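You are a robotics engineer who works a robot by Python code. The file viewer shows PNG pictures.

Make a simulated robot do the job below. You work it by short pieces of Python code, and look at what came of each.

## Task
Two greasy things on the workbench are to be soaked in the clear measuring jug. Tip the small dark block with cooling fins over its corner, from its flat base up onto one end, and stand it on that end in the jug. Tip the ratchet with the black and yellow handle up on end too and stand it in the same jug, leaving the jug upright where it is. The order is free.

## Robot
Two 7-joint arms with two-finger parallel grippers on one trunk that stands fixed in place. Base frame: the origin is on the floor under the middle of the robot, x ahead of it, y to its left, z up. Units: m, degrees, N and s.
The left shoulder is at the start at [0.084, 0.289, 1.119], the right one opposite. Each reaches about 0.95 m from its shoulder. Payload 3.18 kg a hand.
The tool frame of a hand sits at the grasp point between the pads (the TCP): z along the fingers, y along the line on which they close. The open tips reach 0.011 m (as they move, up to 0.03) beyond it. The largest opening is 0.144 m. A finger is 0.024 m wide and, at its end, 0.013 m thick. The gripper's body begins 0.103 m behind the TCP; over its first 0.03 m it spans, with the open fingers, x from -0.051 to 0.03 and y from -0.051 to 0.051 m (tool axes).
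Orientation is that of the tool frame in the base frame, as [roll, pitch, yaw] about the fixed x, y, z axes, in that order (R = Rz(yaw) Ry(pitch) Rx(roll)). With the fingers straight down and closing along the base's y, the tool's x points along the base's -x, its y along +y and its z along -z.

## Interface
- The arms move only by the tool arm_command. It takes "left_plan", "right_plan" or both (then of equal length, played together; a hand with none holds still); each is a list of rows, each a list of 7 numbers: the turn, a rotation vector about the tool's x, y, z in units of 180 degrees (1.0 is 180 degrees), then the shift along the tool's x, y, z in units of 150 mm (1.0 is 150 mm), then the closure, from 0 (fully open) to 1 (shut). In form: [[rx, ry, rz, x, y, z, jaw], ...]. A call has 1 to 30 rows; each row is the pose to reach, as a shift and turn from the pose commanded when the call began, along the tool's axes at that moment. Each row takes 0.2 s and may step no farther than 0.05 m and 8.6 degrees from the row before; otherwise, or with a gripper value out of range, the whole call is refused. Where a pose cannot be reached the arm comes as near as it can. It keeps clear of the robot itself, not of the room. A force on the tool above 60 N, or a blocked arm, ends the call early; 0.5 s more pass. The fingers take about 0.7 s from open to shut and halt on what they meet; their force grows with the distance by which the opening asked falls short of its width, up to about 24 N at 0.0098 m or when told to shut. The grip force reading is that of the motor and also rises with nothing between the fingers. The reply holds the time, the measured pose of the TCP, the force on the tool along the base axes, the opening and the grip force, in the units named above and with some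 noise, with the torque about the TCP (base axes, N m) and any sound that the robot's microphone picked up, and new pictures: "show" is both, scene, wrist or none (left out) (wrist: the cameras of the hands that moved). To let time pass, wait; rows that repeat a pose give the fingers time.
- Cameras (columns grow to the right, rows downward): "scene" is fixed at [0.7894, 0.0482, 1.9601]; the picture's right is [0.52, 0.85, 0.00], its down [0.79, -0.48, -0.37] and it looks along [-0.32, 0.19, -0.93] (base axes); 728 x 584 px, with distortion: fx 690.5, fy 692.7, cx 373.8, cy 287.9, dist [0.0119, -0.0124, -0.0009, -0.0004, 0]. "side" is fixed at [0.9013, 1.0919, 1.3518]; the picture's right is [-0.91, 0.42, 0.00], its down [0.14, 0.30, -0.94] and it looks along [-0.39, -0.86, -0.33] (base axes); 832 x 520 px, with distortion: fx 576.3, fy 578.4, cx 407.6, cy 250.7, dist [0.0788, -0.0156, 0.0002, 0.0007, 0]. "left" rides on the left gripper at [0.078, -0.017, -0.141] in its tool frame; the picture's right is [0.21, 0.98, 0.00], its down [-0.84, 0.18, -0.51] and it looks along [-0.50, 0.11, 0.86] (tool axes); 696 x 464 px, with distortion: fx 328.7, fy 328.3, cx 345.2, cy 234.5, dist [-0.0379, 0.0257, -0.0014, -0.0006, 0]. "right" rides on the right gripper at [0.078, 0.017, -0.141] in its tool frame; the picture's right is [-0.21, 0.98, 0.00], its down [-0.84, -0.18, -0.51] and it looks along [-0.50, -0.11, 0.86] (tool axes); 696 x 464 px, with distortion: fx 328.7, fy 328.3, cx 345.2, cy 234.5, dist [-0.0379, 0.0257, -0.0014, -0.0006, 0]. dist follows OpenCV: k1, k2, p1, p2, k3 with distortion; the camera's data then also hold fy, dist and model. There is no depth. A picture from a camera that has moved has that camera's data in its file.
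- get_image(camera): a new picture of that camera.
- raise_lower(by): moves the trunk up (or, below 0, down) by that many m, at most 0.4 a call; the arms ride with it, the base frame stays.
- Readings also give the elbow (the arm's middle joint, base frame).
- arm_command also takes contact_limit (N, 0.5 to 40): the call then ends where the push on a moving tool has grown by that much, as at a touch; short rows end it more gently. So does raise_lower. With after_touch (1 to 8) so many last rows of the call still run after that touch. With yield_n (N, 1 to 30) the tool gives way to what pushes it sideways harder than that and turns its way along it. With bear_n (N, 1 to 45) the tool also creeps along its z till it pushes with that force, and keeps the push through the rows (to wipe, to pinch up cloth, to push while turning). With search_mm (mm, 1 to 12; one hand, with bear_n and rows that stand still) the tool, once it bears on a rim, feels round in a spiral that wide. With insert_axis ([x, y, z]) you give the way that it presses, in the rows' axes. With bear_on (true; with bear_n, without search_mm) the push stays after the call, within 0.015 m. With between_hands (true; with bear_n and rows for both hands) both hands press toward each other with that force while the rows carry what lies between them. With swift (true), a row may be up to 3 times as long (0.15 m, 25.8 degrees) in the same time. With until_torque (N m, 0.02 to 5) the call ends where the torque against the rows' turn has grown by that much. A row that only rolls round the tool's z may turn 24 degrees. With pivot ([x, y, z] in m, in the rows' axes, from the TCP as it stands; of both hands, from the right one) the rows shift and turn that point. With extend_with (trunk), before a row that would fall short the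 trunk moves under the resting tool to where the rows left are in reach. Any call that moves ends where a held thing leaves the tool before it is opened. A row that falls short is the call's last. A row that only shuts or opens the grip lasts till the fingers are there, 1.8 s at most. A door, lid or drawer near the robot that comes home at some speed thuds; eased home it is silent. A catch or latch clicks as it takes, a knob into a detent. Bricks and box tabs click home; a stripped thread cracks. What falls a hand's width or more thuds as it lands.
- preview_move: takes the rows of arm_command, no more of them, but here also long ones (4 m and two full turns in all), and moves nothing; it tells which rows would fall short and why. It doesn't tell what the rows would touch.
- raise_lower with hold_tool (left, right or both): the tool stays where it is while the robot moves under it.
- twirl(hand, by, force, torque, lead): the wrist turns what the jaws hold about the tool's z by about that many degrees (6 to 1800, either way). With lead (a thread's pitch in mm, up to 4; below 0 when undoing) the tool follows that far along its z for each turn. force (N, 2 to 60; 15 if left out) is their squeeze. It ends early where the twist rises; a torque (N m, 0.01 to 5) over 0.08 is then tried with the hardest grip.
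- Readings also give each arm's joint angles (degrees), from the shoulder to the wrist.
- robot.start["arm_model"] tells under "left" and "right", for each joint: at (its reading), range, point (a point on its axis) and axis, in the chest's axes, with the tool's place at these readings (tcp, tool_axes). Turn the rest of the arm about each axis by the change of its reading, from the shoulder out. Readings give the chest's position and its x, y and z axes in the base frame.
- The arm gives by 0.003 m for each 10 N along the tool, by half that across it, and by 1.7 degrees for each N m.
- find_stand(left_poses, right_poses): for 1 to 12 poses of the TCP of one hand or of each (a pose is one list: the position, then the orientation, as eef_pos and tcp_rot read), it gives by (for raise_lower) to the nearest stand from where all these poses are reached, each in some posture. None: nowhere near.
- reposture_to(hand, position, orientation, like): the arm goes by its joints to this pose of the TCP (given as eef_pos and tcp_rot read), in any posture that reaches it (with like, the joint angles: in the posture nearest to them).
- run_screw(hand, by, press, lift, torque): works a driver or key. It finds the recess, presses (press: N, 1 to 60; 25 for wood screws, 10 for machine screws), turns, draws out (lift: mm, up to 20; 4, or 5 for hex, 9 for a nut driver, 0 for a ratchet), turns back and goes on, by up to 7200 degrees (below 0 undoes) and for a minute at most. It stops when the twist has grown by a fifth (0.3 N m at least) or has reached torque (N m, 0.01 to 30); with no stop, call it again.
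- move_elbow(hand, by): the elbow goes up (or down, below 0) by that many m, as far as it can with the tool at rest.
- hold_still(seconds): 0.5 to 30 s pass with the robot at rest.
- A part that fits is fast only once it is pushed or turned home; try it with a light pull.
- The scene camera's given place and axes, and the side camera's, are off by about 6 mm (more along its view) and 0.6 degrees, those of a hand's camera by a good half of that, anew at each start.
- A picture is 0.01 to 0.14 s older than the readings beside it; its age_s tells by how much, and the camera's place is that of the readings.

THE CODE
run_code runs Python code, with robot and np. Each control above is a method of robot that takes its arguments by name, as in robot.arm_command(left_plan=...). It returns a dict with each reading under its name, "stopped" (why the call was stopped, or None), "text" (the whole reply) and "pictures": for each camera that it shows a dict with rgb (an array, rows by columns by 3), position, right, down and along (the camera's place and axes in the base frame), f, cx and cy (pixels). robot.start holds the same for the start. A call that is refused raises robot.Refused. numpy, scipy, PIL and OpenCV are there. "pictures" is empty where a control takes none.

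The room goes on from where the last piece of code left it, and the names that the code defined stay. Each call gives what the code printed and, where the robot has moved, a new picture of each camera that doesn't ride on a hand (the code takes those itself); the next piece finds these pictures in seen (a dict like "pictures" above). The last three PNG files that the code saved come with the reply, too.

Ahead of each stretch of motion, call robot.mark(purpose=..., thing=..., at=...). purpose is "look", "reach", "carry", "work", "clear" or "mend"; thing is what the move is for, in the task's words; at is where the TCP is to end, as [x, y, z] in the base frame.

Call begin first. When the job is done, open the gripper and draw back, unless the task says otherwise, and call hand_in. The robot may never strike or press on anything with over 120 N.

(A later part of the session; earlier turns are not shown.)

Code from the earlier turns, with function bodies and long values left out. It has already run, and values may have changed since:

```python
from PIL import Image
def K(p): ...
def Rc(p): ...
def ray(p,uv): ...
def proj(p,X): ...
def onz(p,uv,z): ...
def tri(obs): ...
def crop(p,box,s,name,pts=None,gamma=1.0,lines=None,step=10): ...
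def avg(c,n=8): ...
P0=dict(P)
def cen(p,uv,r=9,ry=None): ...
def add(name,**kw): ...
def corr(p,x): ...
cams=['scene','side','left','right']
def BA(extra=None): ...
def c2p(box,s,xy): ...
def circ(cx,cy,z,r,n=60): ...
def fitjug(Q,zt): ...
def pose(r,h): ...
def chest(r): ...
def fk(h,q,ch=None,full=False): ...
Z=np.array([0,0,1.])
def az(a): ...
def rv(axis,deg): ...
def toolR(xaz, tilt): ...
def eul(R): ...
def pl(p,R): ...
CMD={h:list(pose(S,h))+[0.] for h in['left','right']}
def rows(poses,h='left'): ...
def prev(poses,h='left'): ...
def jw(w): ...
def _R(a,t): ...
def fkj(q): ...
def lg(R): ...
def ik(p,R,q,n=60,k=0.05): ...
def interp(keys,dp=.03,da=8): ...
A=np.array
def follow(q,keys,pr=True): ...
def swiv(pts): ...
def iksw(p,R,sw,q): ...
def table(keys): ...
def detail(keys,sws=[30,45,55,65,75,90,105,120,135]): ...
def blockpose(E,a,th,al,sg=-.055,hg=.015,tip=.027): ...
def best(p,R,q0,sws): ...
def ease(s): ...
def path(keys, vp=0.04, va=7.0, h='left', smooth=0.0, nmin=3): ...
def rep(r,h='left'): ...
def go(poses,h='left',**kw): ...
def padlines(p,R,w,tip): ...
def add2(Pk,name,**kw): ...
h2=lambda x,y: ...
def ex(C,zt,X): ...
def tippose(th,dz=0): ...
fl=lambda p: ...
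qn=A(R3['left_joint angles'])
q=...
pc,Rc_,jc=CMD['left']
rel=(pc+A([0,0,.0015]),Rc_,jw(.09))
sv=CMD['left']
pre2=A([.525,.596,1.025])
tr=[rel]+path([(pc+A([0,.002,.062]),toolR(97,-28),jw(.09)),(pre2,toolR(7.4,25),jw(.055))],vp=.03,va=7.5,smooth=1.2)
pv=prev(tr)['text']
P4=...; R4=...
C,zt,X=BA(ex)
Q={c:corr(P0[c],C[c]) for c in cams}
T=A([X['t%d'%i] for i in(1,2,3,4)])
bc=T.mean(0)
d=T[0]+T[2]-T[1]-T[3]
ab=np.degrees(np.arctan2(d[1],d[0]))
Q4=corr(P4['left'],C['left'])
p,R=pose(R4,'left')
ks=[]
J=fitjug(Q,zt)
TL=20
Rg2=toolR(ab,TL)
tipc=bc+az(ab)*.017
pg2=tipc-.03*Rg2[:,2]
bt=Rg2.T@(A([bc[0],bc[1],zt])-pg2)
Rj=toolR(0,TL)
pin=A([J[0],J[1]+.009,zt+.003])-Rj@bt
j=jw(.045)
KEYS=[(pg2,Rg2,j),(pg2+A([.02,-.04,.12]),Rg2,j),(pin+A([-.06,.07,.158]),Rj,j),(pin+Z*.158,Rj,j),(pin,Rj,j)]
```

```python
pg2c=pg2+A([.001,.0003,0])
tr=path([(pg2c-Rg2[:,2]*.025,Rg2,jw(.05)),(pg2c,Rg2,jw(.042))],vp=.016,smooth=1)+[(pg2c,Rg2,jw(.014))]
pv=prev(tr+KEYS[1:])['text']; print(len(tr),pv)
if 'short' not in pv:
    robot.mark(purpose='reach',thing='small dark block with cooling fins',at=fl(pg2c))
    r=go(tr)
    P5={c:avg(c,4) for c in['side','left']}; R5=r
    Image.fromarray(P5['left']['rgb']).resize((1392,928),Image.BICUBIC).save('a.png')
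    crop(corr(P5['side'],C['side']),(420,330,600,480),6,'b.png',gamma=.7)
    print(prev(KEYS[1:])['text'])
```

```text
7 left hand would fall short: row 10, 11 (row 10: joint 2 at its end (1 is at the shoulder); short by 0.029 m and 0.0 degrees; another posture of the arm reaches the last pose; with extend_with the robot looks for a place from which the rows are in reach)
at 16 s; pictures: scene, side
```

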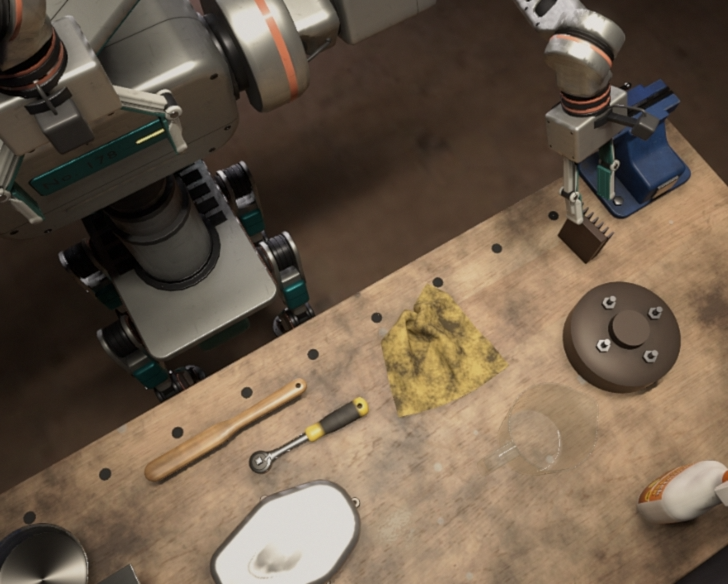

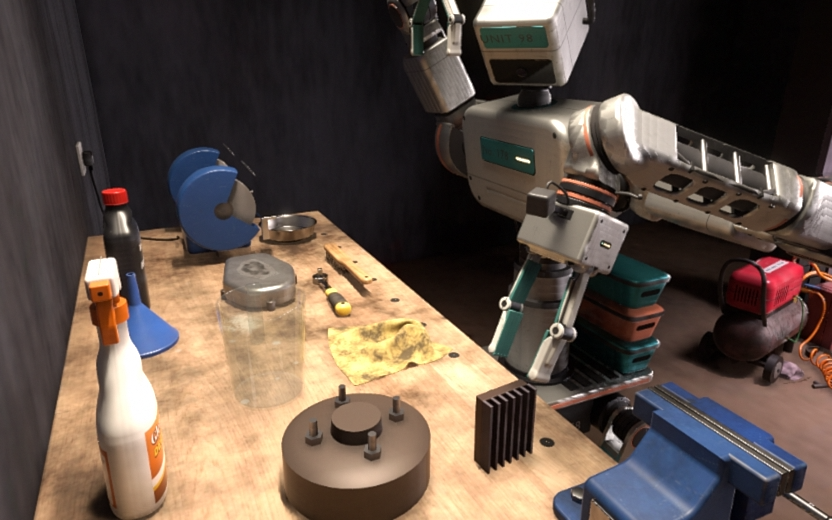

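```python
for nm,keys,vp in [('straight',[(pg2c,Rg2,jw(.042))],.016),('straight fast',[(pg2c,Rg2,jw(.042))],.025),('down first',[(A([.533,.5985,.985]),toolR(ab,24),jw(.05)),(pg2c,Rg2,jw(.042))],.018),('down first2',[(A([.54,.5995,.988]),toolR(ab,25),jw(.05)),(pg2c,Rg2,jw(.042))],.018)]:
    tr=path(keys,vp=vp,smooth=1)+[(pg2c,Rg2,jw(.014))]
    print(nm,len(tr),prev(tr+KEYS[1:])['text'][:110])
```

```text
straight 7 left hand would fall short: row 10, 11 (row 10: joint 2 at its end (1 is at the shoulder); short by 0.029 m an
straight fast 6 left hand would fall short: row 9, 10 (row 9: joint 2 at its end (1 is at the shoulder); short by 0.029 m and 
down first 7 left hand would fall short: row 10, 11 (row 10: joint 2 at its end (1 is at the shoulder); short by 0.029 m an
down first2 7 left hand would fall short: row 10, 11 (row 10: joint 2 at its end (1 is at the shoulder); short by 0.029 m an
at 16 s; pictures: scene, side
```

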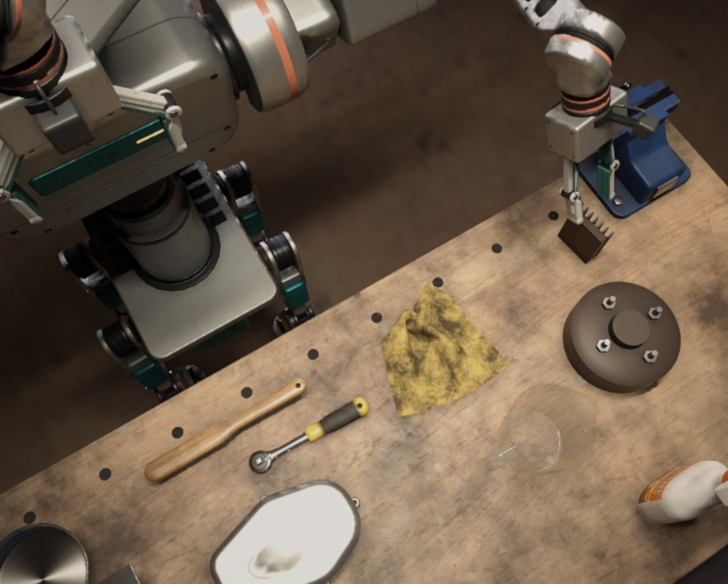

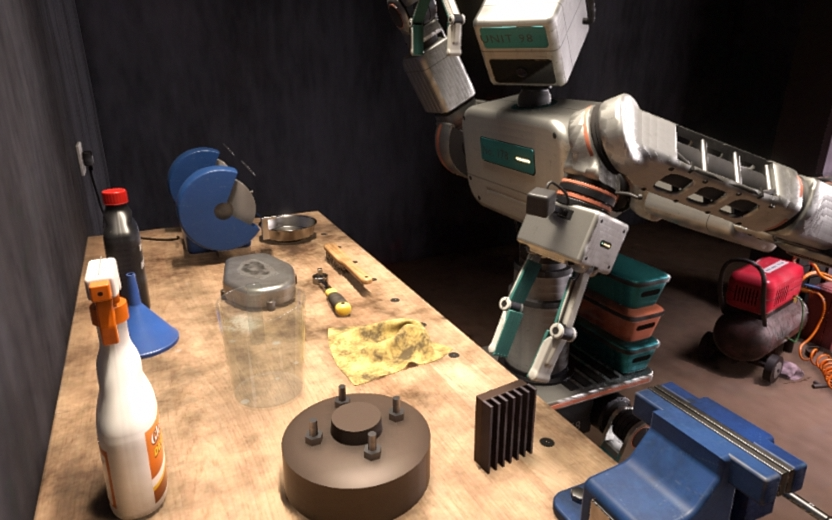

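```python
robot.mark(purpose='reach',thing='small dark block with cooling fins',at=fl(pg2c))
r=robot.move_elbow(hand='left',by=-.06); rep(r)
tr=path([(pg2c,Rg2,jw(.042))],vp=.018)+[(pg2c,Rg2,jw(.014))]
pv=prev(tr+KEYS[1:])['text']; print(len(tr),pv)
print(pose(r,'left')[0]-CMD['left'][0])
if 'short' not in pv and np.linalg.norm(pose(r,'left')[0]-CMD['left'][0])<.003:
    r=go(tr)
    P5={c:avg(c,4) for c in['side','left']}; R5=r
    Image.fromarray(P5['left']['rgb']).resize((1392,928),Image.BICUBIC).save('a.png')
    crop(corr(P5['side'],C['side']),(420,330,600,480),6,'b.png',gamma=.7)
    print(prev(KEYS[1:])['text'])
```

```text
t 18.4 stopped None pos [0.523, 0.596, 1.0259] rot [-179.9, -24.9, 7.3] F [0.4, 0.0, -0.1] T [0.0, -0.02, -0.01] w 0.0544 grip 0.0 q [35.3, 78.0, 5.7, 107.5, -146.8, 125.6, -21.9] elbow [0.1457, 0.6431, 1.0667] chest [0.0649, 0.0006, 1.1225]
7 every row is in reach
[-0.002   0.      0.0009]
t 20.5 stopped None pos [0.5584, 0.6019, 0.975] rot [180.0, -20.2, 7.4] F [-0.7, -0.1, 0.5] T [0.03, 0.03, 0.0] w 0.0279 grip 23.3 q [50.3, 75.2, -16.2, 99.2, -146.8, 121.1, -21.9] elbow [0.1717, 0.6391, 1.0606] chest [0.0652, 0.0007, 1.1226]
   > left joints allow a turn about the tool's z of: [160.0, -200.0]
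   err mm [ 0.1 -0.2  0.9] deg [ 0.03 -0.2  -0.07]
every row is in reach
at 21 s; pictures: scene, side, a.png, b.png
```

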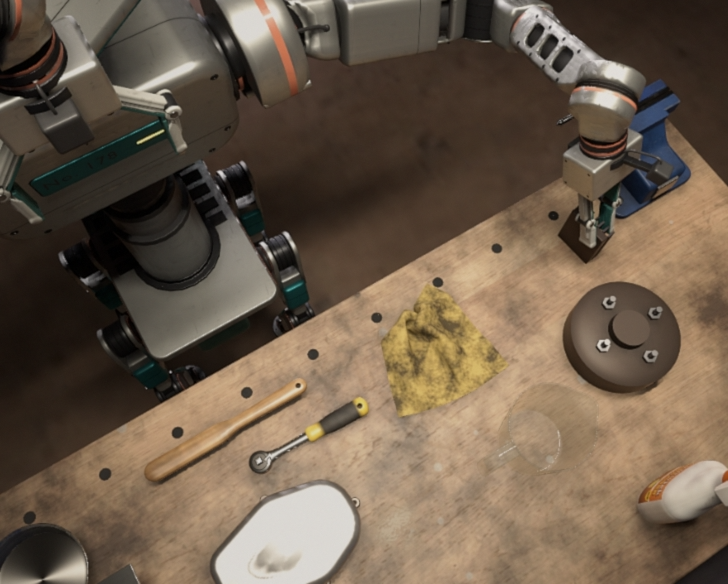

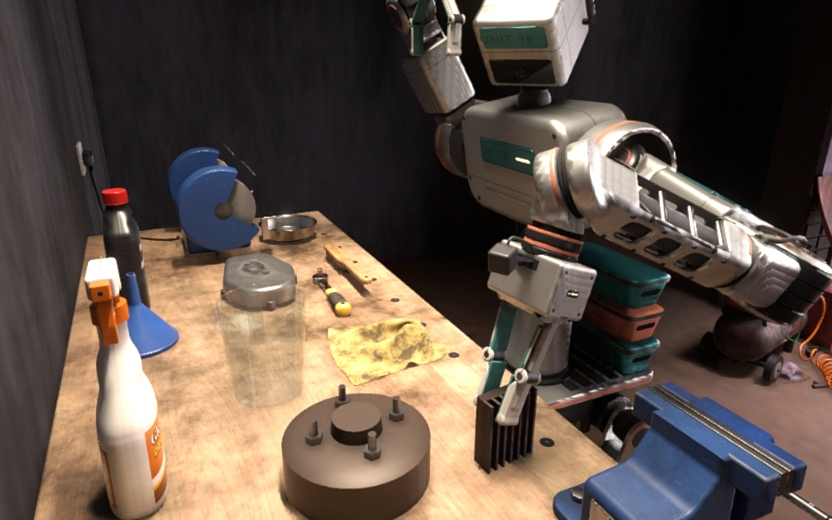

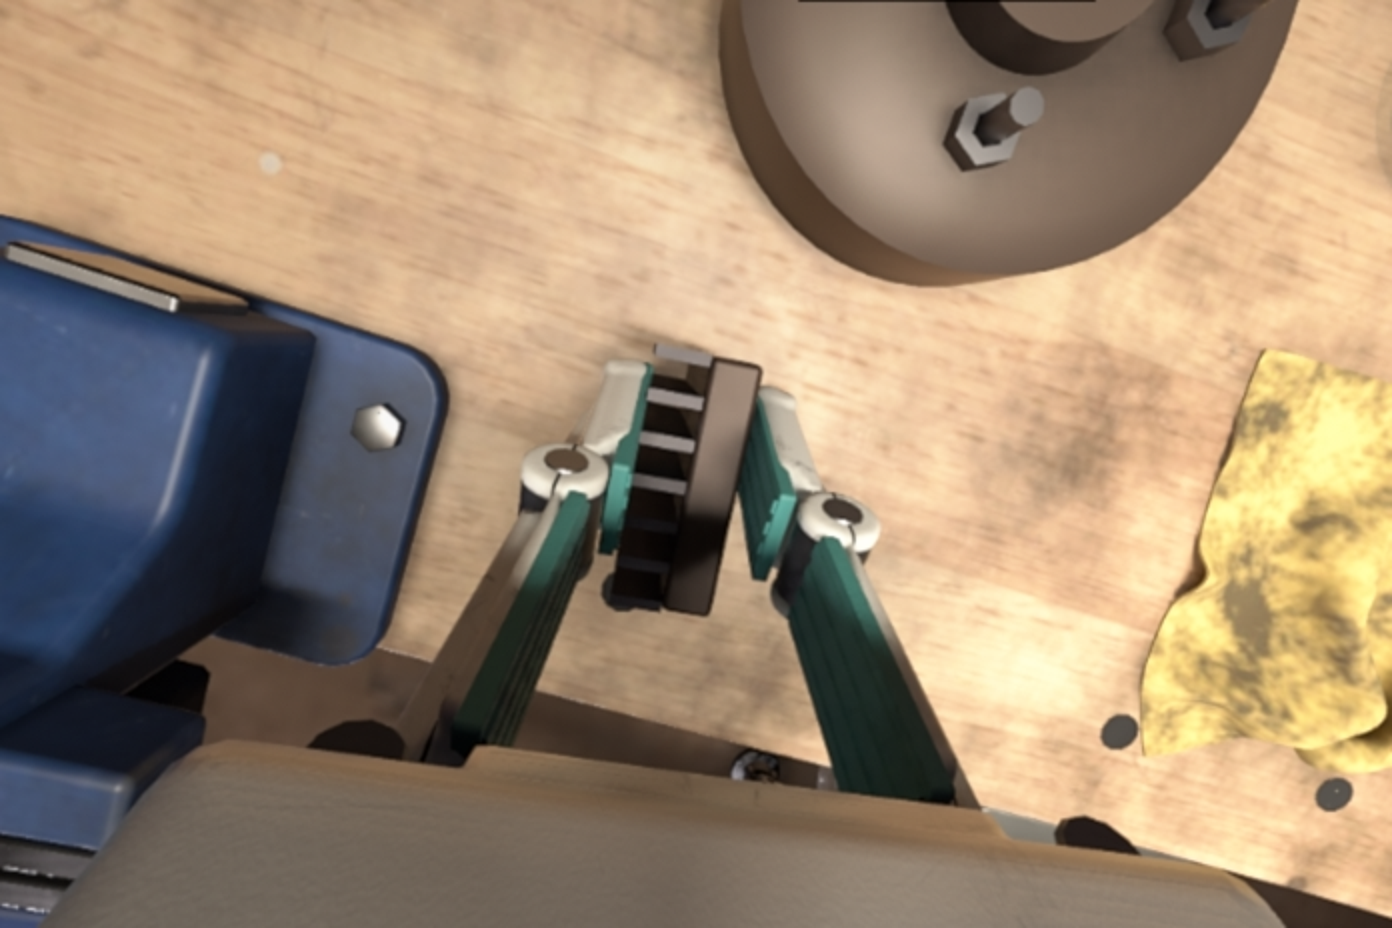

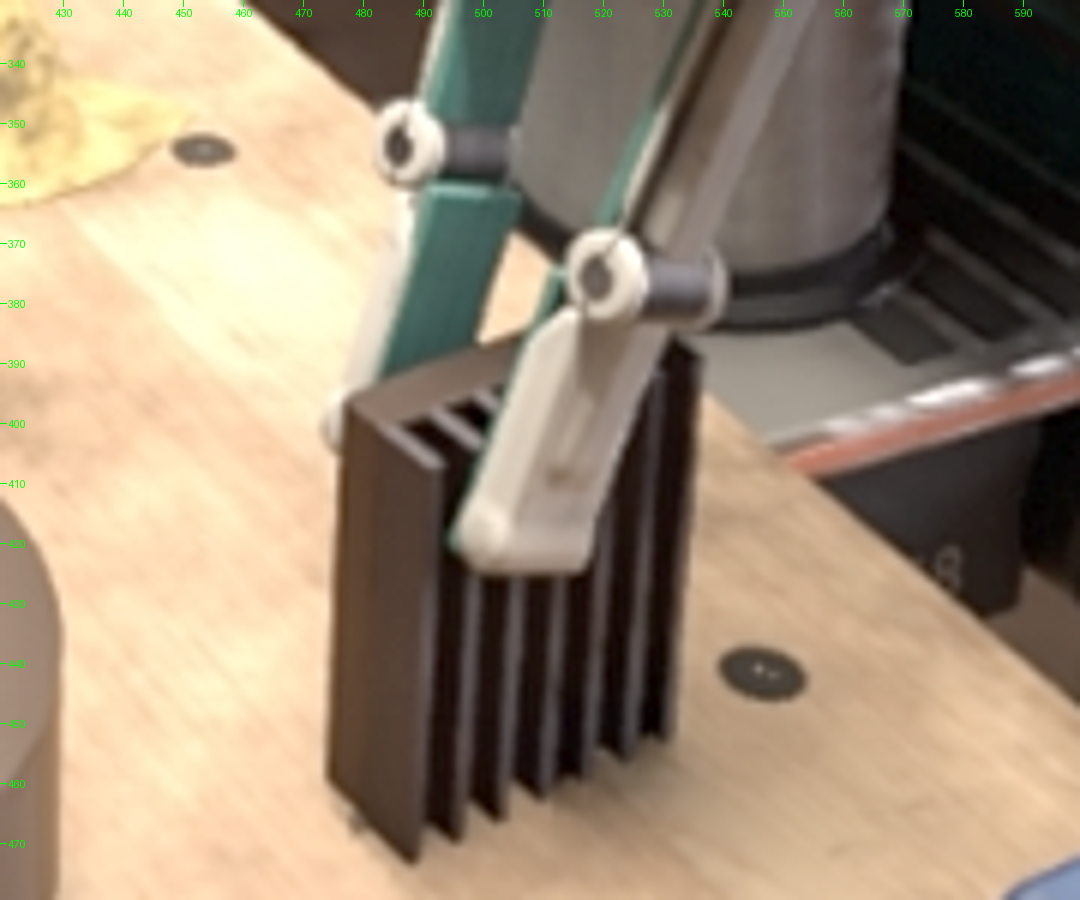

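```python
pm,Rm=pose(R5,'left'); bt=Rm.T@(A([bc[0],bc[1],zt])-pm); Rb_t=Rm.T@rv(Z,ab)
jc=CMD['left'][2]
Rj=toolR(0,TL); pin=A([J[0],J[1]+.008,zt+.003])-Rj@bt; print(pin)
over=pin+Z*.158
tr=path([(pg2c+A([0,0,.04]),Rg2,jc),(pg2c+A([.03,-.05,.135]),Rg2,jc),(over+A([-.09,.09,.008]),toolR(2,TL),jc),(over,Rj,jc)],vp=.034,smooth=1.2)
pv=prev(tr+[(pin,Rj,jc)])['text']; print(len(tr),pv)
if 'short' not in pv:
    robot.mark(purpose='carry',thing='small dark block with cooling fins',at=fl(pin))
    r=go(tr)
    P6={c:avg(c,8) for c in['scene','side','left']}; R6=r
    Q6={c:corr(P6[c],C[c]) for c in P6}
    def blk(r):
        p,R=pose(r,'left'); Rb=R@Rb_t; b=p+R@bt
        sq=lambda z:A([[x,y,z] for x,y in[(-.035,-.014),(.035,-.014),(.035,.014),(-.035,.014),(-.035,-.014)]])@Rb.T+b
        return [sq(0),sq(.09)]
    L=[circ(*J[:4]),circ(J[0],J[1],zt+.002,J[4])]+blk(r)
    crop(Q6['left'],(240,90,480,330),4,'a.png',lines=L,step=20)
    crop(Q6['left'],(240,90,480,330),4,'c.png',step=20)
    crop(Q6['side'],(170,150,360,420),4,'b.png',lines=L,step=20)
```

```text
[0.7855 0.3453 0.978 ]
16 every row is in reach
t 24.4 stopped None pos [0.7846, 0.3462, 1.1349] rot [179.8, -20.4, 0.3] F [-1.4, -0.7, -2.0] T [0.03, -0.03, -0.01] w 0.0279 grip 23.9 q [117.0, 27.4, -76.5, 47.9, -140.8, 119.7, -20.9] elbow [0.4073, 0.4318, 1.2209] chest [0.0659, -0.0005, 1.1215]
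   > left joints allow a turn about the tool's z of: [150.0, -200.0]
   err mm [-0.9  0.9 -1.1] deg [-0.19 -0.4   0.23]
at 24 s; pictures: scene, side, a.png, c.png, b.png
```

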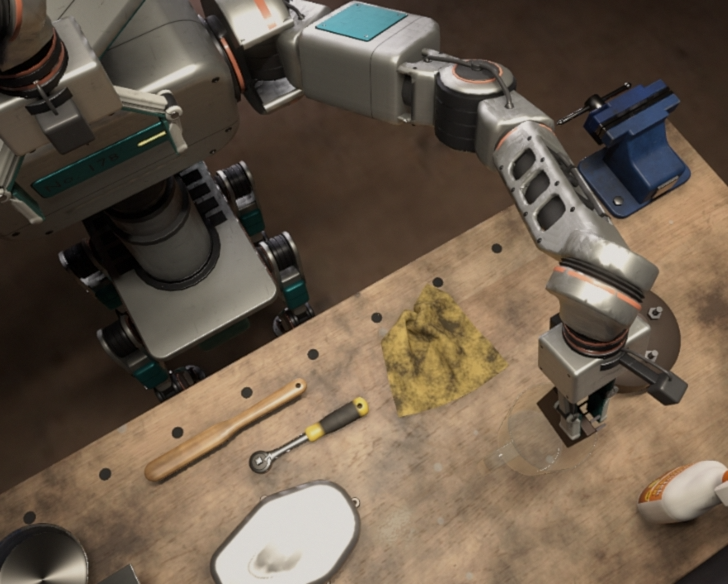

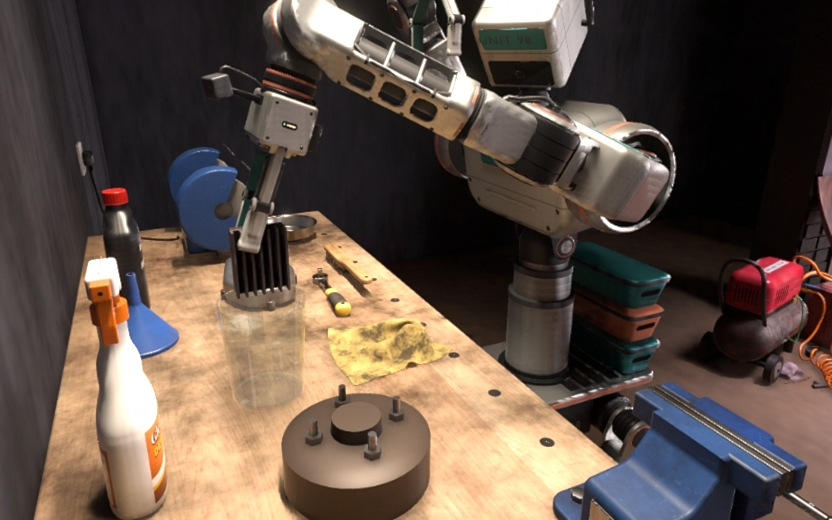

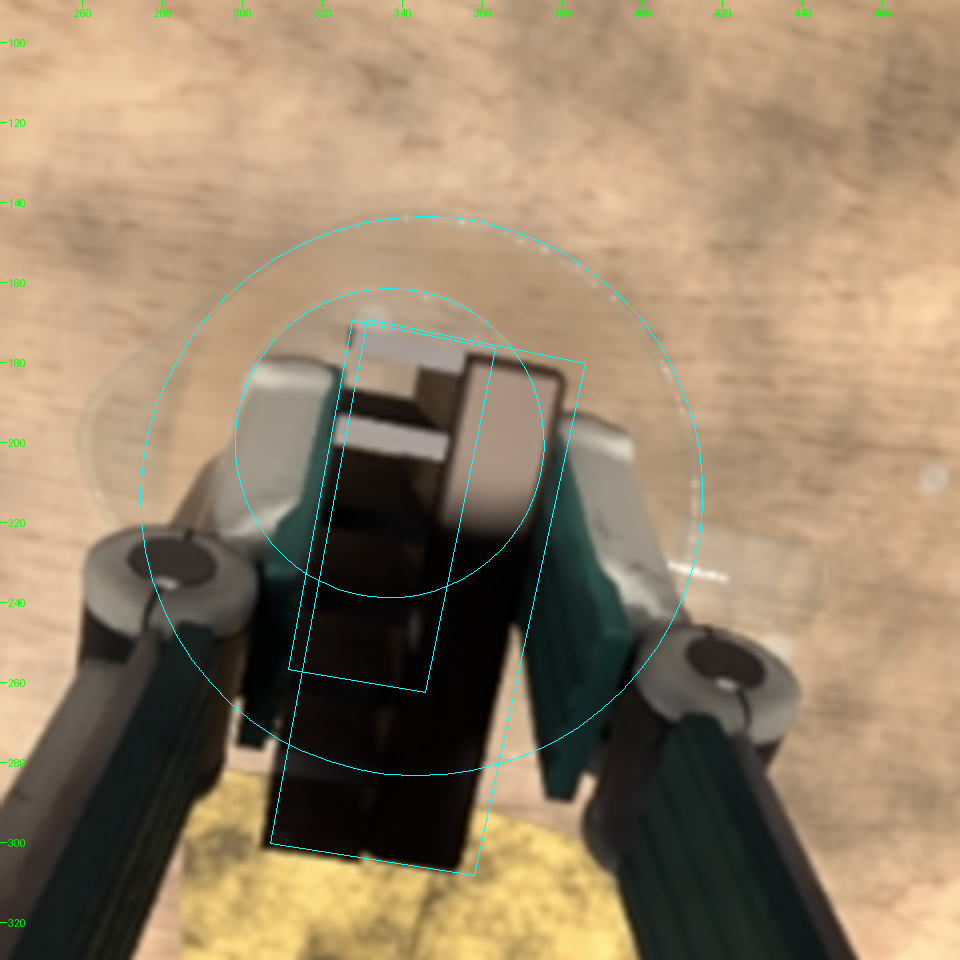

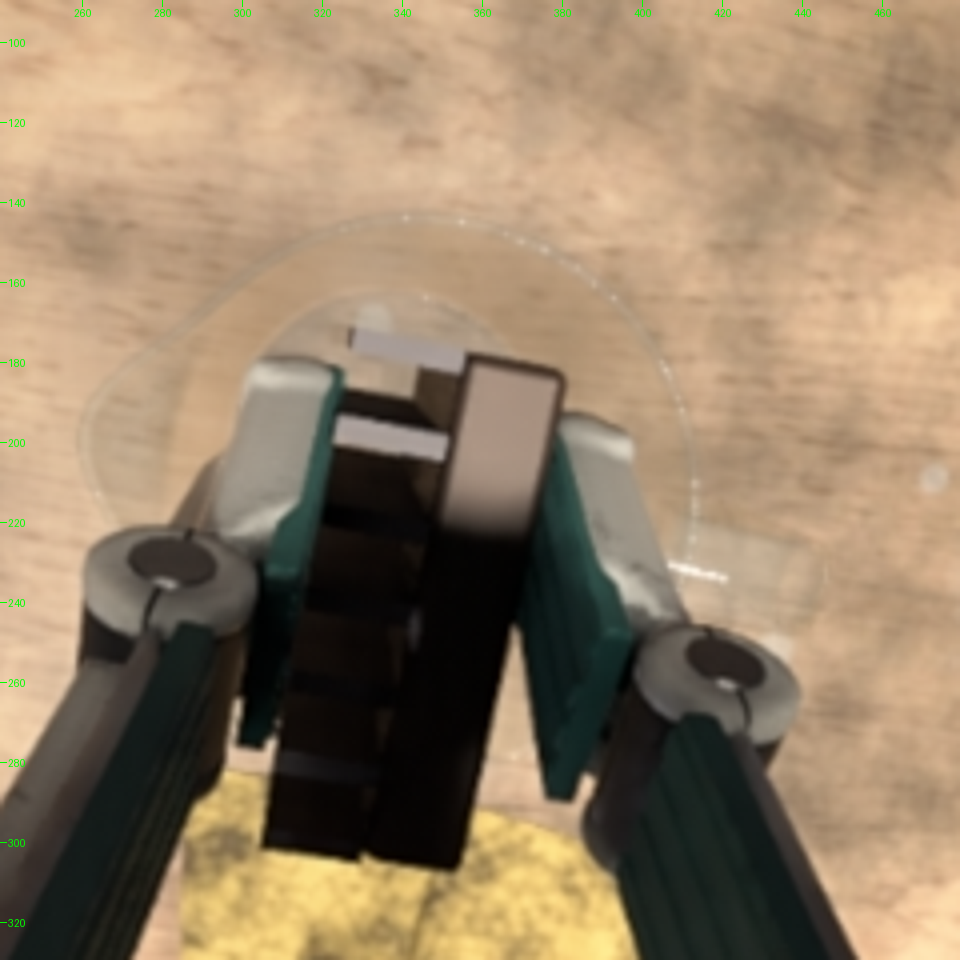

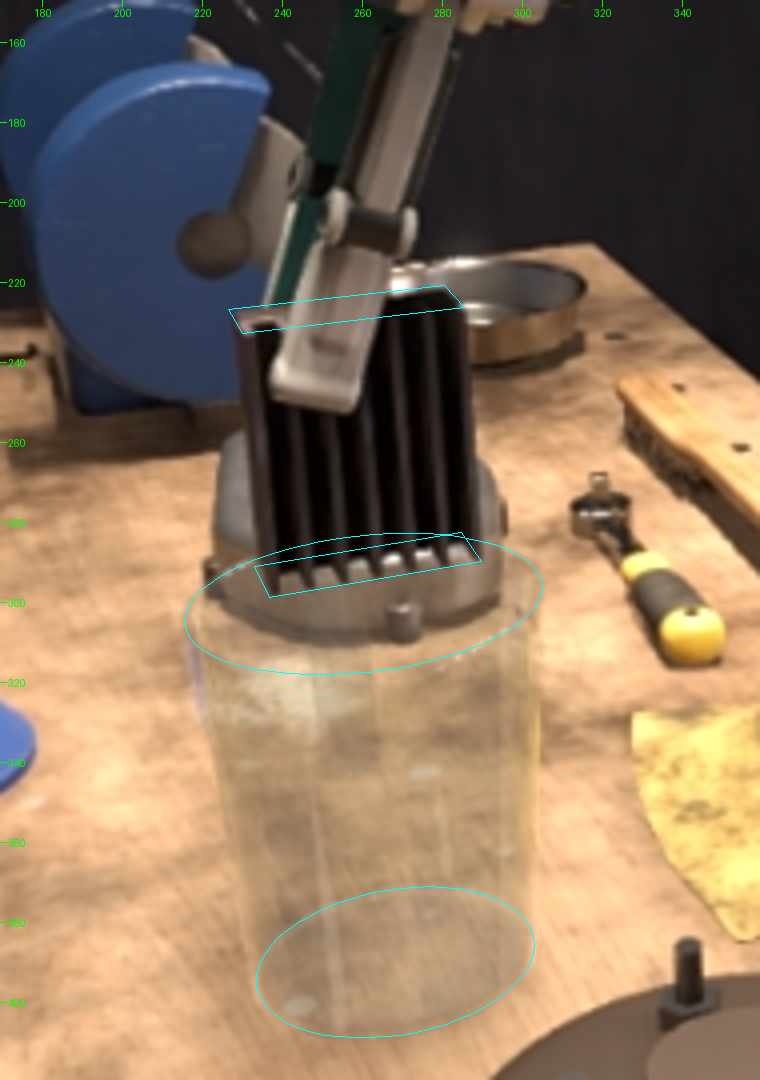

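```python
pin2=pin+A([.0005,-.0005,0])
robot.mark(purpose='carry',thing='small dark block with cooling fins',at=fl(pin2))
r=go(path([(pin2+Z*.014,Rj,jc)],vp=.018))
if not r['stopped'] and np.linalg.norm(A(r['left_wrist_force'])-A([0,0,-2.3]))<3:
    r=go([(pin2+Z*d,Rj,jc) for d in [.01,.007,.0045,.0025,.001,-.0005,-.002,-.0035]],contact_limit=2.5)
P7={c:avg(c,6) for c in['scene','side','left']}; R7=r
Q7={c:corr(P7[c],C[c]) for c in P7}
L=[circ(*J[:4]),circ(J[0],J[1],zt+.002,J[4])]+blk(r)
crop(Q7['left'],(170,90,550,420),3,'a.png',lines=L[:2],step=20)
crop(Q7['side'],(180,220,350,420),5,'b.png',lines=L,step=20)
```

```text
t 27.3 stopped None pos [0.7866, 0.3448, 0.9924] rot [-180.0, -20.0, 0.2] F [0.6, -0.4, -1.5] T [0.02, -0.01, 0.03] w 0.0279 grip 24.2 q [100.1, 34.3, -71.0, 63.7, -142.9, 109.1, -8.1] elbow [0.4036, 0.4673, 1.1287] chest [0.0644, -0.001, 1.1221]
   > left joints allow a turn about the tool's z of: [170.0, -190.0]
   err mm [0.6 0.  0.4] deg [ 0.  -0.   0.2]
t 29.5 stopped stopped in row 8 (left hand): the force on the tool changed by as much as was asked; the commanded pose now lies on the row's line, as far along as the tool got pos [0.7861, 0.3442, 0.979] rot [-179.9, -20.1, 0.1] F [-0.1, 0.1, 0.5] T [0.02, -0.09, 0.02] w 0.0279 grip 23.7 q [98.7, 34.8, -70.9, 65.0, -142.9, 107.8, -6.9] elbow [0.3981, 0.4728, 1.1254] chest [0.0642, -0.0011, 1.1221]
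   > left joints allow a turn about the tool's z of: [170.0, -190.0]
   > stopped in row 8 (left hand): the force on the tool changed by as much as was asked; the commanded pose now lies on the row's line, as far along as the tool got
   err mm [ 0.1 -0.6  4.5] deg [ 0.09 -0.1   0.13]
   RESYNC
at 30 s; pictures: scene, side, a.png, b.png
```

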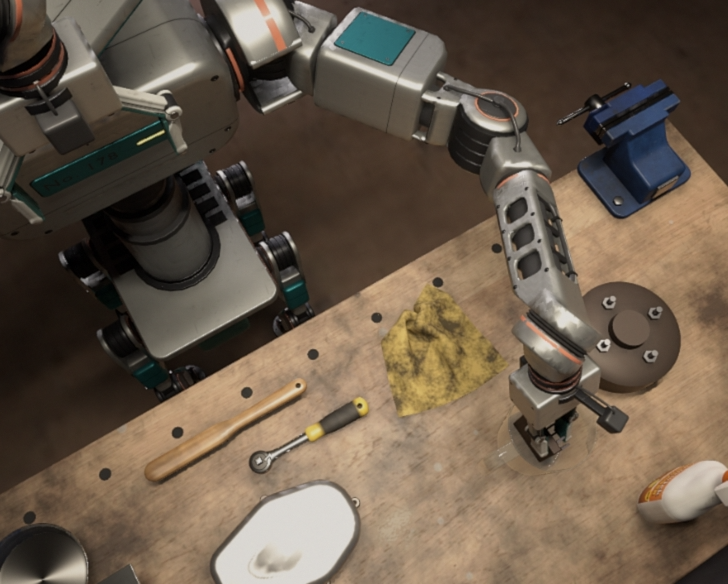

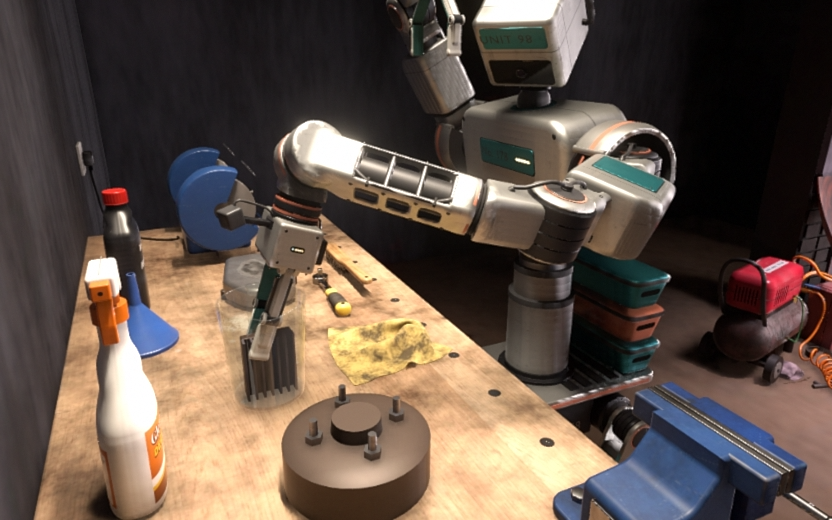

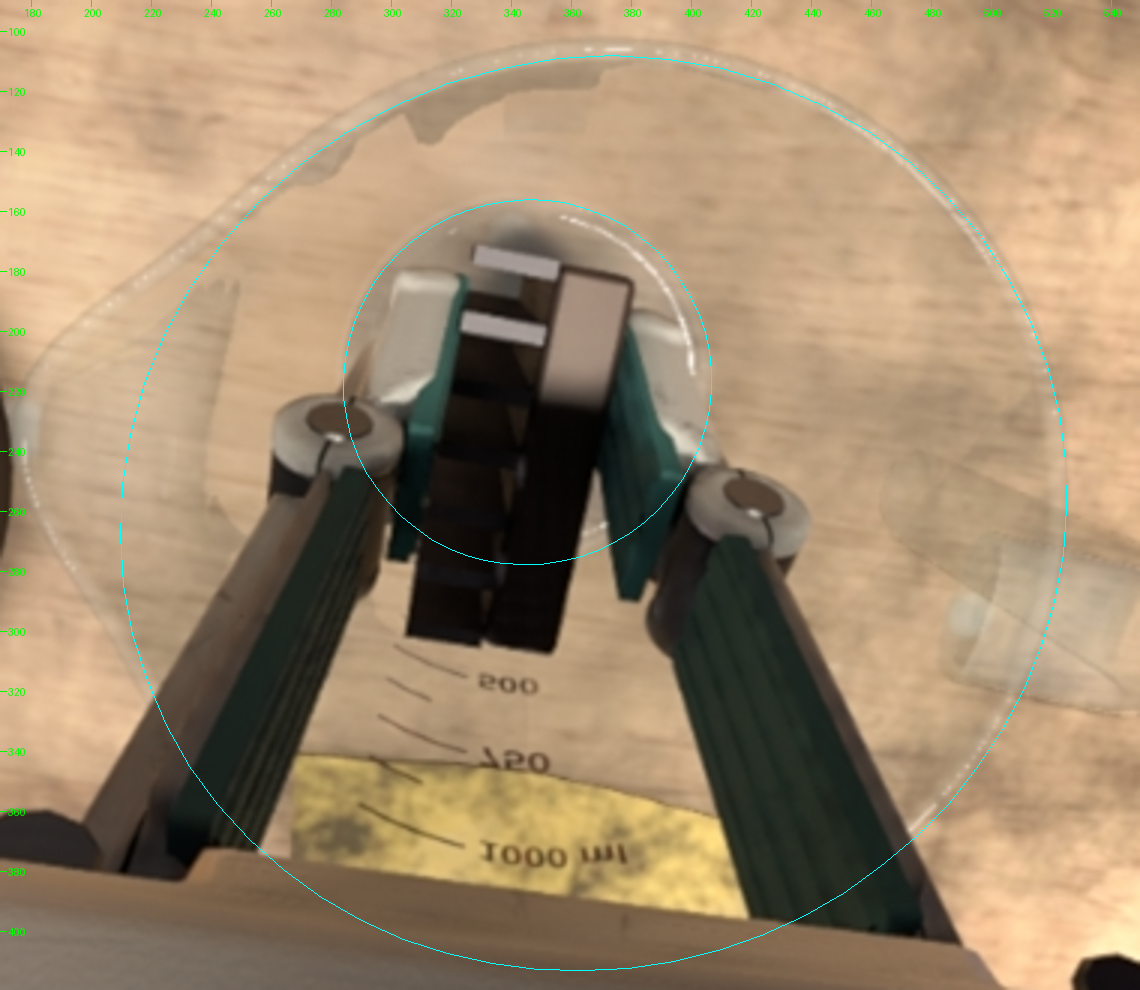

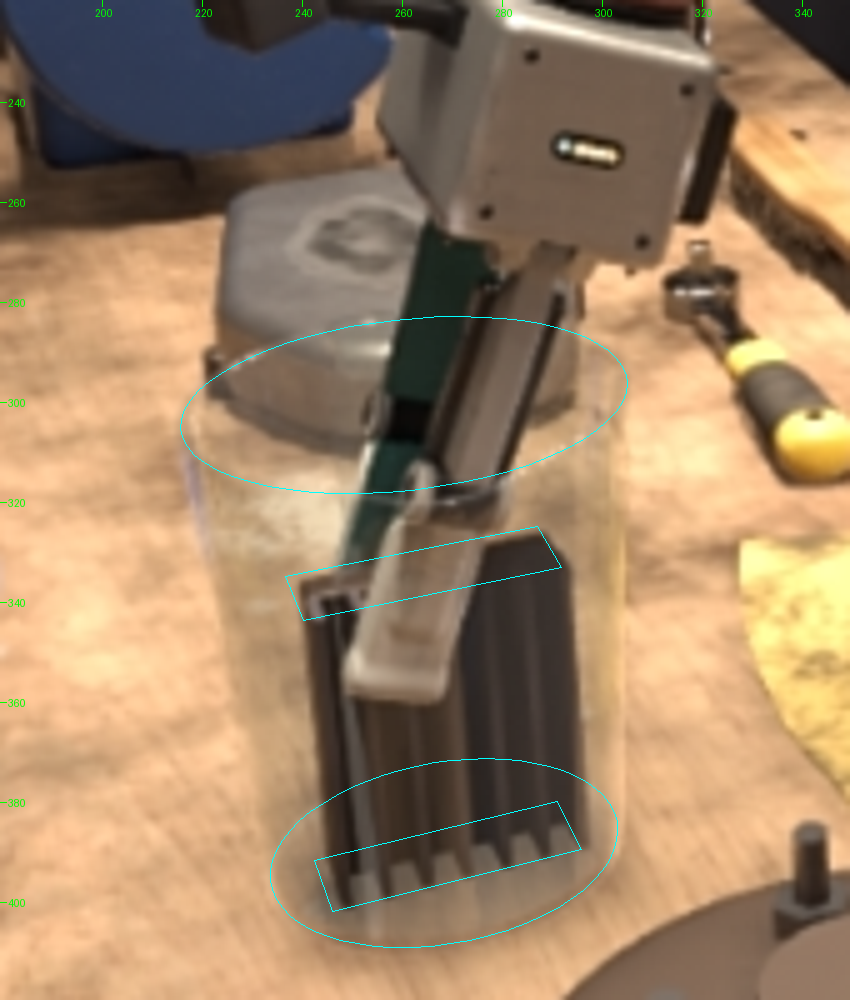

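```python
b=(235,370)
def sc(xy,h): return onz(Q['scene'],c2p(b,7,[xy])[0],zt+h)
hend=sc((922,232),.0115); hm=(sc((690,287),.0115)+sc((750,398),.0115))/2; hc=(sc((180,565),.011)+sc((180,727),.011))/2; print(hend,hm,hc,X['rhole'],X['rsq'])
d=X['rhole']-X['rsq']; ar=np.degrees(np.arctan2(d[1],d[0])); print(ar)
for al in [35,42]:
  for D in [0,.1,.17]:
    for psi in [70,55,40,20]:
        R=toolR(psi,90-al); p=A([.595,-.04+D,zt+.165])-.03*R[:,2]
        bb=best(p,R,[110,10,-100,90,-130,120,60],range(40,111,14))
        if bb[0]>-99:
            pts=fkj(bb[2])[3]; seg=np.linspace(pts[3],pts[5],30); dm=min(np.linalg.norm(seg-A([.35,y,1.335]),axis=1).min() for y in(-.08,.08))
            print(al,D,psi,bb,'dist to right tips',round(dm,3))
        else: print(al,D,psi,'no')
```

```text
[0.5972 0.1529 0.8914] [0.5949 0.1023 0.8914] [ 0.5904 -0.0295  0.8909] [0.5973 0.1402 0.9036] [ 0.5914 -0.0296  0.9117]
88.02014649353752
35 0 70 (np.float64(-20.7), 40, array([ 119.,  -44., -125.,   19., -174.,  176.,   29.])) dist to right tips 0.148
35 0 55 (np.float64(-4.8), 54, array([ 125.,  -28., -107.,   56., -166.,  159.,   56.])) dist to right tips 0.093
35 0 40 (np.float64(3.7), 54, array([ 129.,  -19., -105.,   77., -154.,  141.,   71.])) dist to right tips 0.078
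35 0 20 (np.float64(14.4), 54, array([ 132.,   -9., -104.,   97., -148.,  121.,   80.])) dist to right tips 0.075
35 0.1 70 (np.float64(3.0), 40, array([ 132.,  -20., -120.,   64., -141.,  151.,   73.])) dist to right tips 0.075
35 0.1 55 (np.float64(9.1), 40, array([ 137.,  -14., -117.,   82., -133.,  133.,   85.])) dist to right tips 0.062
35 0.1 40 (np.float64(15.4), 40, array([ 141.,   -8., -116.,   97., -130.,  119.,   92.])) dist to right tips 0.057
35 0.1 20 (np.float64(24.1), 40, array([ 146.,    2., -116.,  114., -132.,  101.,   96.])) dist to right tips 0.063
35 0.17 70 (np.float64(13.5), 40, array([ 136.,  -10., -122.,   79., -134.,  142.,   84.])) dist to right tips 0.091
35 0.17 55 (np.float64(18.8), 40, array([ 140.,   -4., -120.,   95., -130.,  128.,   92.])) dist to right tips 0.085
35 0.17 40 (np.float64(24.8), 40, array([ 144.,    2., -119.,  108., -130.,  115.,   96.])) dist to right tips 0.079
35 0.17 20 (np.float64(20.5), 40, array([ 149.,   11., -121.,  123., -133.,   96.,   98.])) dist to right tips 0.095
42 0 70 (np.float64(-14.8), 40, array([ 125.,  -38., -121.,   29., -149.,  159.,   51.])) dist to right tips 0.12
42 0 55 (np.float64(-1.8), 54, array([ 127.,  -25., -106.,   57., -152.,  149.,   65.])) dist to right tips 0.082
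42 0 40 (np.float64(6.2), 54, array([ 131.,  -17., -104.,   76., -143.,  133.,   74.])) dist to right tips 0.068
42 0 20 (np.float64(16.3), 54, array([ 134.,   -7., -103.,   95., -138.,  115.,   79.])) dist to right tips 0.063
42 0.1 70 (np.float64(6.2), 40, array([ 135.,  -17., -119.,   66., -129.,  141.,   80.])) dist to right tips 0.067
42 0.1 55 (np.float64(15.3), 54, array([ 131.,   -8., -107.,   82., -145.,  143.,   77.])) dist to right tips 0.092
42 0.1 40 (np.float64(21.6), 54, array([ 134.,   -1., -106.,   96., -140.,  129.,   82.])) dist to right tips 0.083
42 0.1 20 (np.float64(27.5), 54, array([ 137.,    8., -107.,  111., -137.,  111.,   83.])) dist to right tips 0.083
42 0.17 70 (np.float64(16.4), 40, array([ 138.,   -7., -121.,   80., -124.,  133.,   89.])) dist to right tips 0.092
42 0.17 55 (np.float64(22.4), 54, array([ 133.,    3., -110.,   94., -142.,  138.,   82.])) dist to right tips 0.115
42 0.17 40 (np.float64(25.7), 54, array([ 136.,    9., -109.,  106., -138.,  125.,   85.])) dist to right tips 0.1
42 0.17 20 (np.float64(24.2), 54, array([ 141.,   18., -111.,  120., -136.,  106.,   84.])) dist to right tips 0.096
at 30 s; pictures: none, as the robot has not moved
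```

```python
pc,Rc_,jc=CMD['left']; j=jw(.05)
print('test',prev([(pc+Z*.12,Rj,j),(A([.52,.1,1.22]),toolR(0,45),j),(A([.52,.05,1.25]),toolR(0,45),j)])['text'])
ar=88.0; HC=A([.5910,-.0296,zt+.011])
def sst(x): x=np.clip(x,0,1); return x*x*(3-2*x)
def rgrasp(al,s=.152,low=.0028):
    R=toolR(ar,-al); tip=HC+az(ar)*s; tip[2]=zt+low+.012*np.sin(np.radians(al)); return tip-.03*R[:,2],R
def rtip(al,D,psi,ths,pR=None):
    p0,R0=pR or rgrasp(al); ht=R0.T@(HC-p0); out=[]
    for th in ths:
        t=np.radians(th); a=ar+(psi-ar)*sst((th-20)/75)/sst(70/75)
        R=rv(Z,a-ar)@rv(np.cross(az(ar),Z),th)@R0
        h=HC+az(ar)*D*sst(th/70); h[2]=zt+.017*np.sin(t)+.011*np.cos(t)
        out.append((h-R@ht,R,j))
    return out
for al,D,psi in [(35,.17,20),(35,.17,40),(35,.17,55),(35,.1,30),(35,0,20),(28,.17,20),(28,.17,35)]:
    p0,R0=rgrasp(al)
    tt=rtip(al,D,psi,range(10,91,10))
    print(al,D,psi,prev([(pc+Z*.11,Rj,j),(p0+Z*.07,R0,j),(p0,R0,j)]+tt+[(A([.76,.3,1.22]),toolR(0,90-al),j),(A([.76,.3,1.07]),toolR(0,90-al),j)])['text'][:200])
```

```text
test left hand would fall short: row 2, 3 (row 2: the arm would meet the other arm; short by 0.05 m and 3.0 degrees; the last pose is in reach with the trunk moved by -0.1 m; with extend_with the robot looks for a place from which the rows are in reach)
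35 0.17 20 every row is in reach
35 0.17 40 every row is in reach
35 0.17 55 every row is in reach
35 0.1 30 every row is in reach
35 0 20 every row is in reach
28 0.17 20 every row is in reach
28 0.17 35 every row is in reach
at 30 s; pictures: scene, side
```

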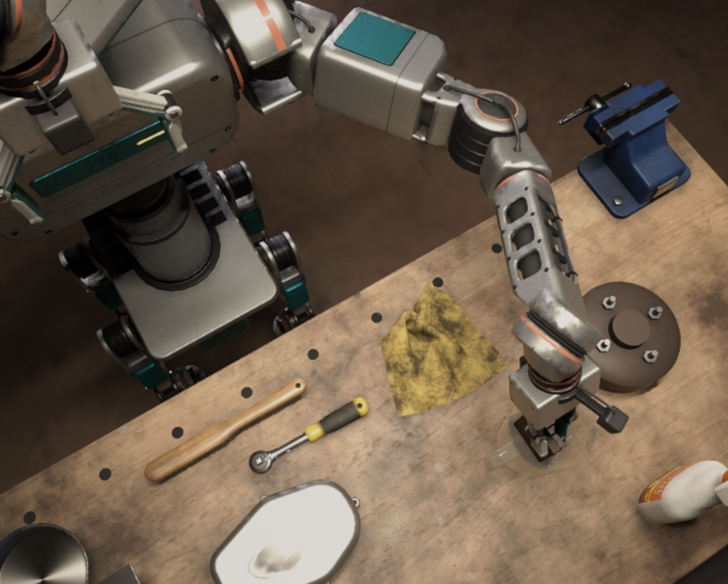

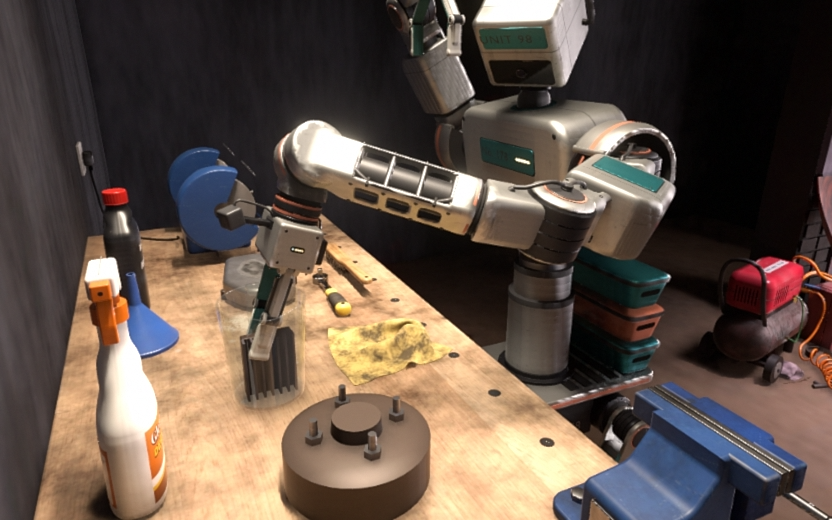

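```python
pc,Rc_,jc=CMD['left']; AL=32
p0,R0=rgrasp(AL); print(p0)
rel=(pc,Rc_,jw(.036))
sv=CMD['left']; CMD['left']=list(rel)
up=pc+A([-.008,0,.115])
tr1=[rel]+path([(up,Rc_,jw(.036))],vp=.028)
CMD['left']=sv
robot.mark(purpose='clear',thing='small dark block with cooling fins',at=fl(up))
r=go(tr1)
if not r['stopped']:
    P8=avg('left',5); R8=r
    crop(corr(P8,C['left']),(220,80,500,340),4,'c.png',step=20)
    tr=path([(A([.70,.26,1.095]),toolR(35,0),jw(.045)),(p0+A([0,.012,.06]),R0,jw(.056))],vp=.04,va=8,smooth=1.5)
    pv=prev(tr)['text']; print(len(tr),pv)
    if 'short' not in pv:
        robot.mark(purpose='reach',thing='ratchet with the black and yellow handle',at=fl(p0))
        r=go(tr)
P9={c:avg(c,5) for c in['scene','side','left']}; R9=r
Q9={c:corr(P9[c],C[c]) for c in P9}
crop(Q9['left'],(230,130,470,400),4,'a.png',pts=[X['rhole'],X['rsq'],hend,hm],step=20)
crop(Q9['side'],(200,265,325,420),6,'b.png',lines=L[:2])
```

```text
[0.5969 0.1382 0.9145]
t 32.1 stopped None pos [0.7767, 0.3447, 1.0941] rot [-179.9, -20.1, 0.1] F [0.1, 0.6, 0.4] T [-0.04, -0.03, -0.01] w 0.0356 grip 0.0 q [112.0, 31.6, -75.3, 57.3, -140.9, 117.4, -15.1] elbow [0.4028, 0.455, 1.195] chest [0.0642, -0.0011, 1.1221]
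   > left joints allow a turn about the tool's z of: [160.0, -190.0]
   err mm [-1.4  0.5  0.1] deg [-0.  0.  0.]
15 every row is in reach
t 35.7 stopped None pos [0.5939, 0.151, 0.9747] rot [-179.8, 32.2, 88.2] F [0.5, -0.3, 0.1] T [0.0, -0.02, 0.0] w 0.0545 grip 0.0 q [73.9, 32.0, -39.4, 94.9, -134.4, 126.3, 98.6] elbow [0.3828, 0.4643, 1.0009] chest [0.064, -0.001, 1.1224]
   > left joints allow a turn about the tool's z of: [280.0, -90.0]
   err mm [-3.   0.8  0.2] deg [-0.19  0.18  0.09]
at 36 s; pictures: scene, side, c.png, a.png, b.png
```

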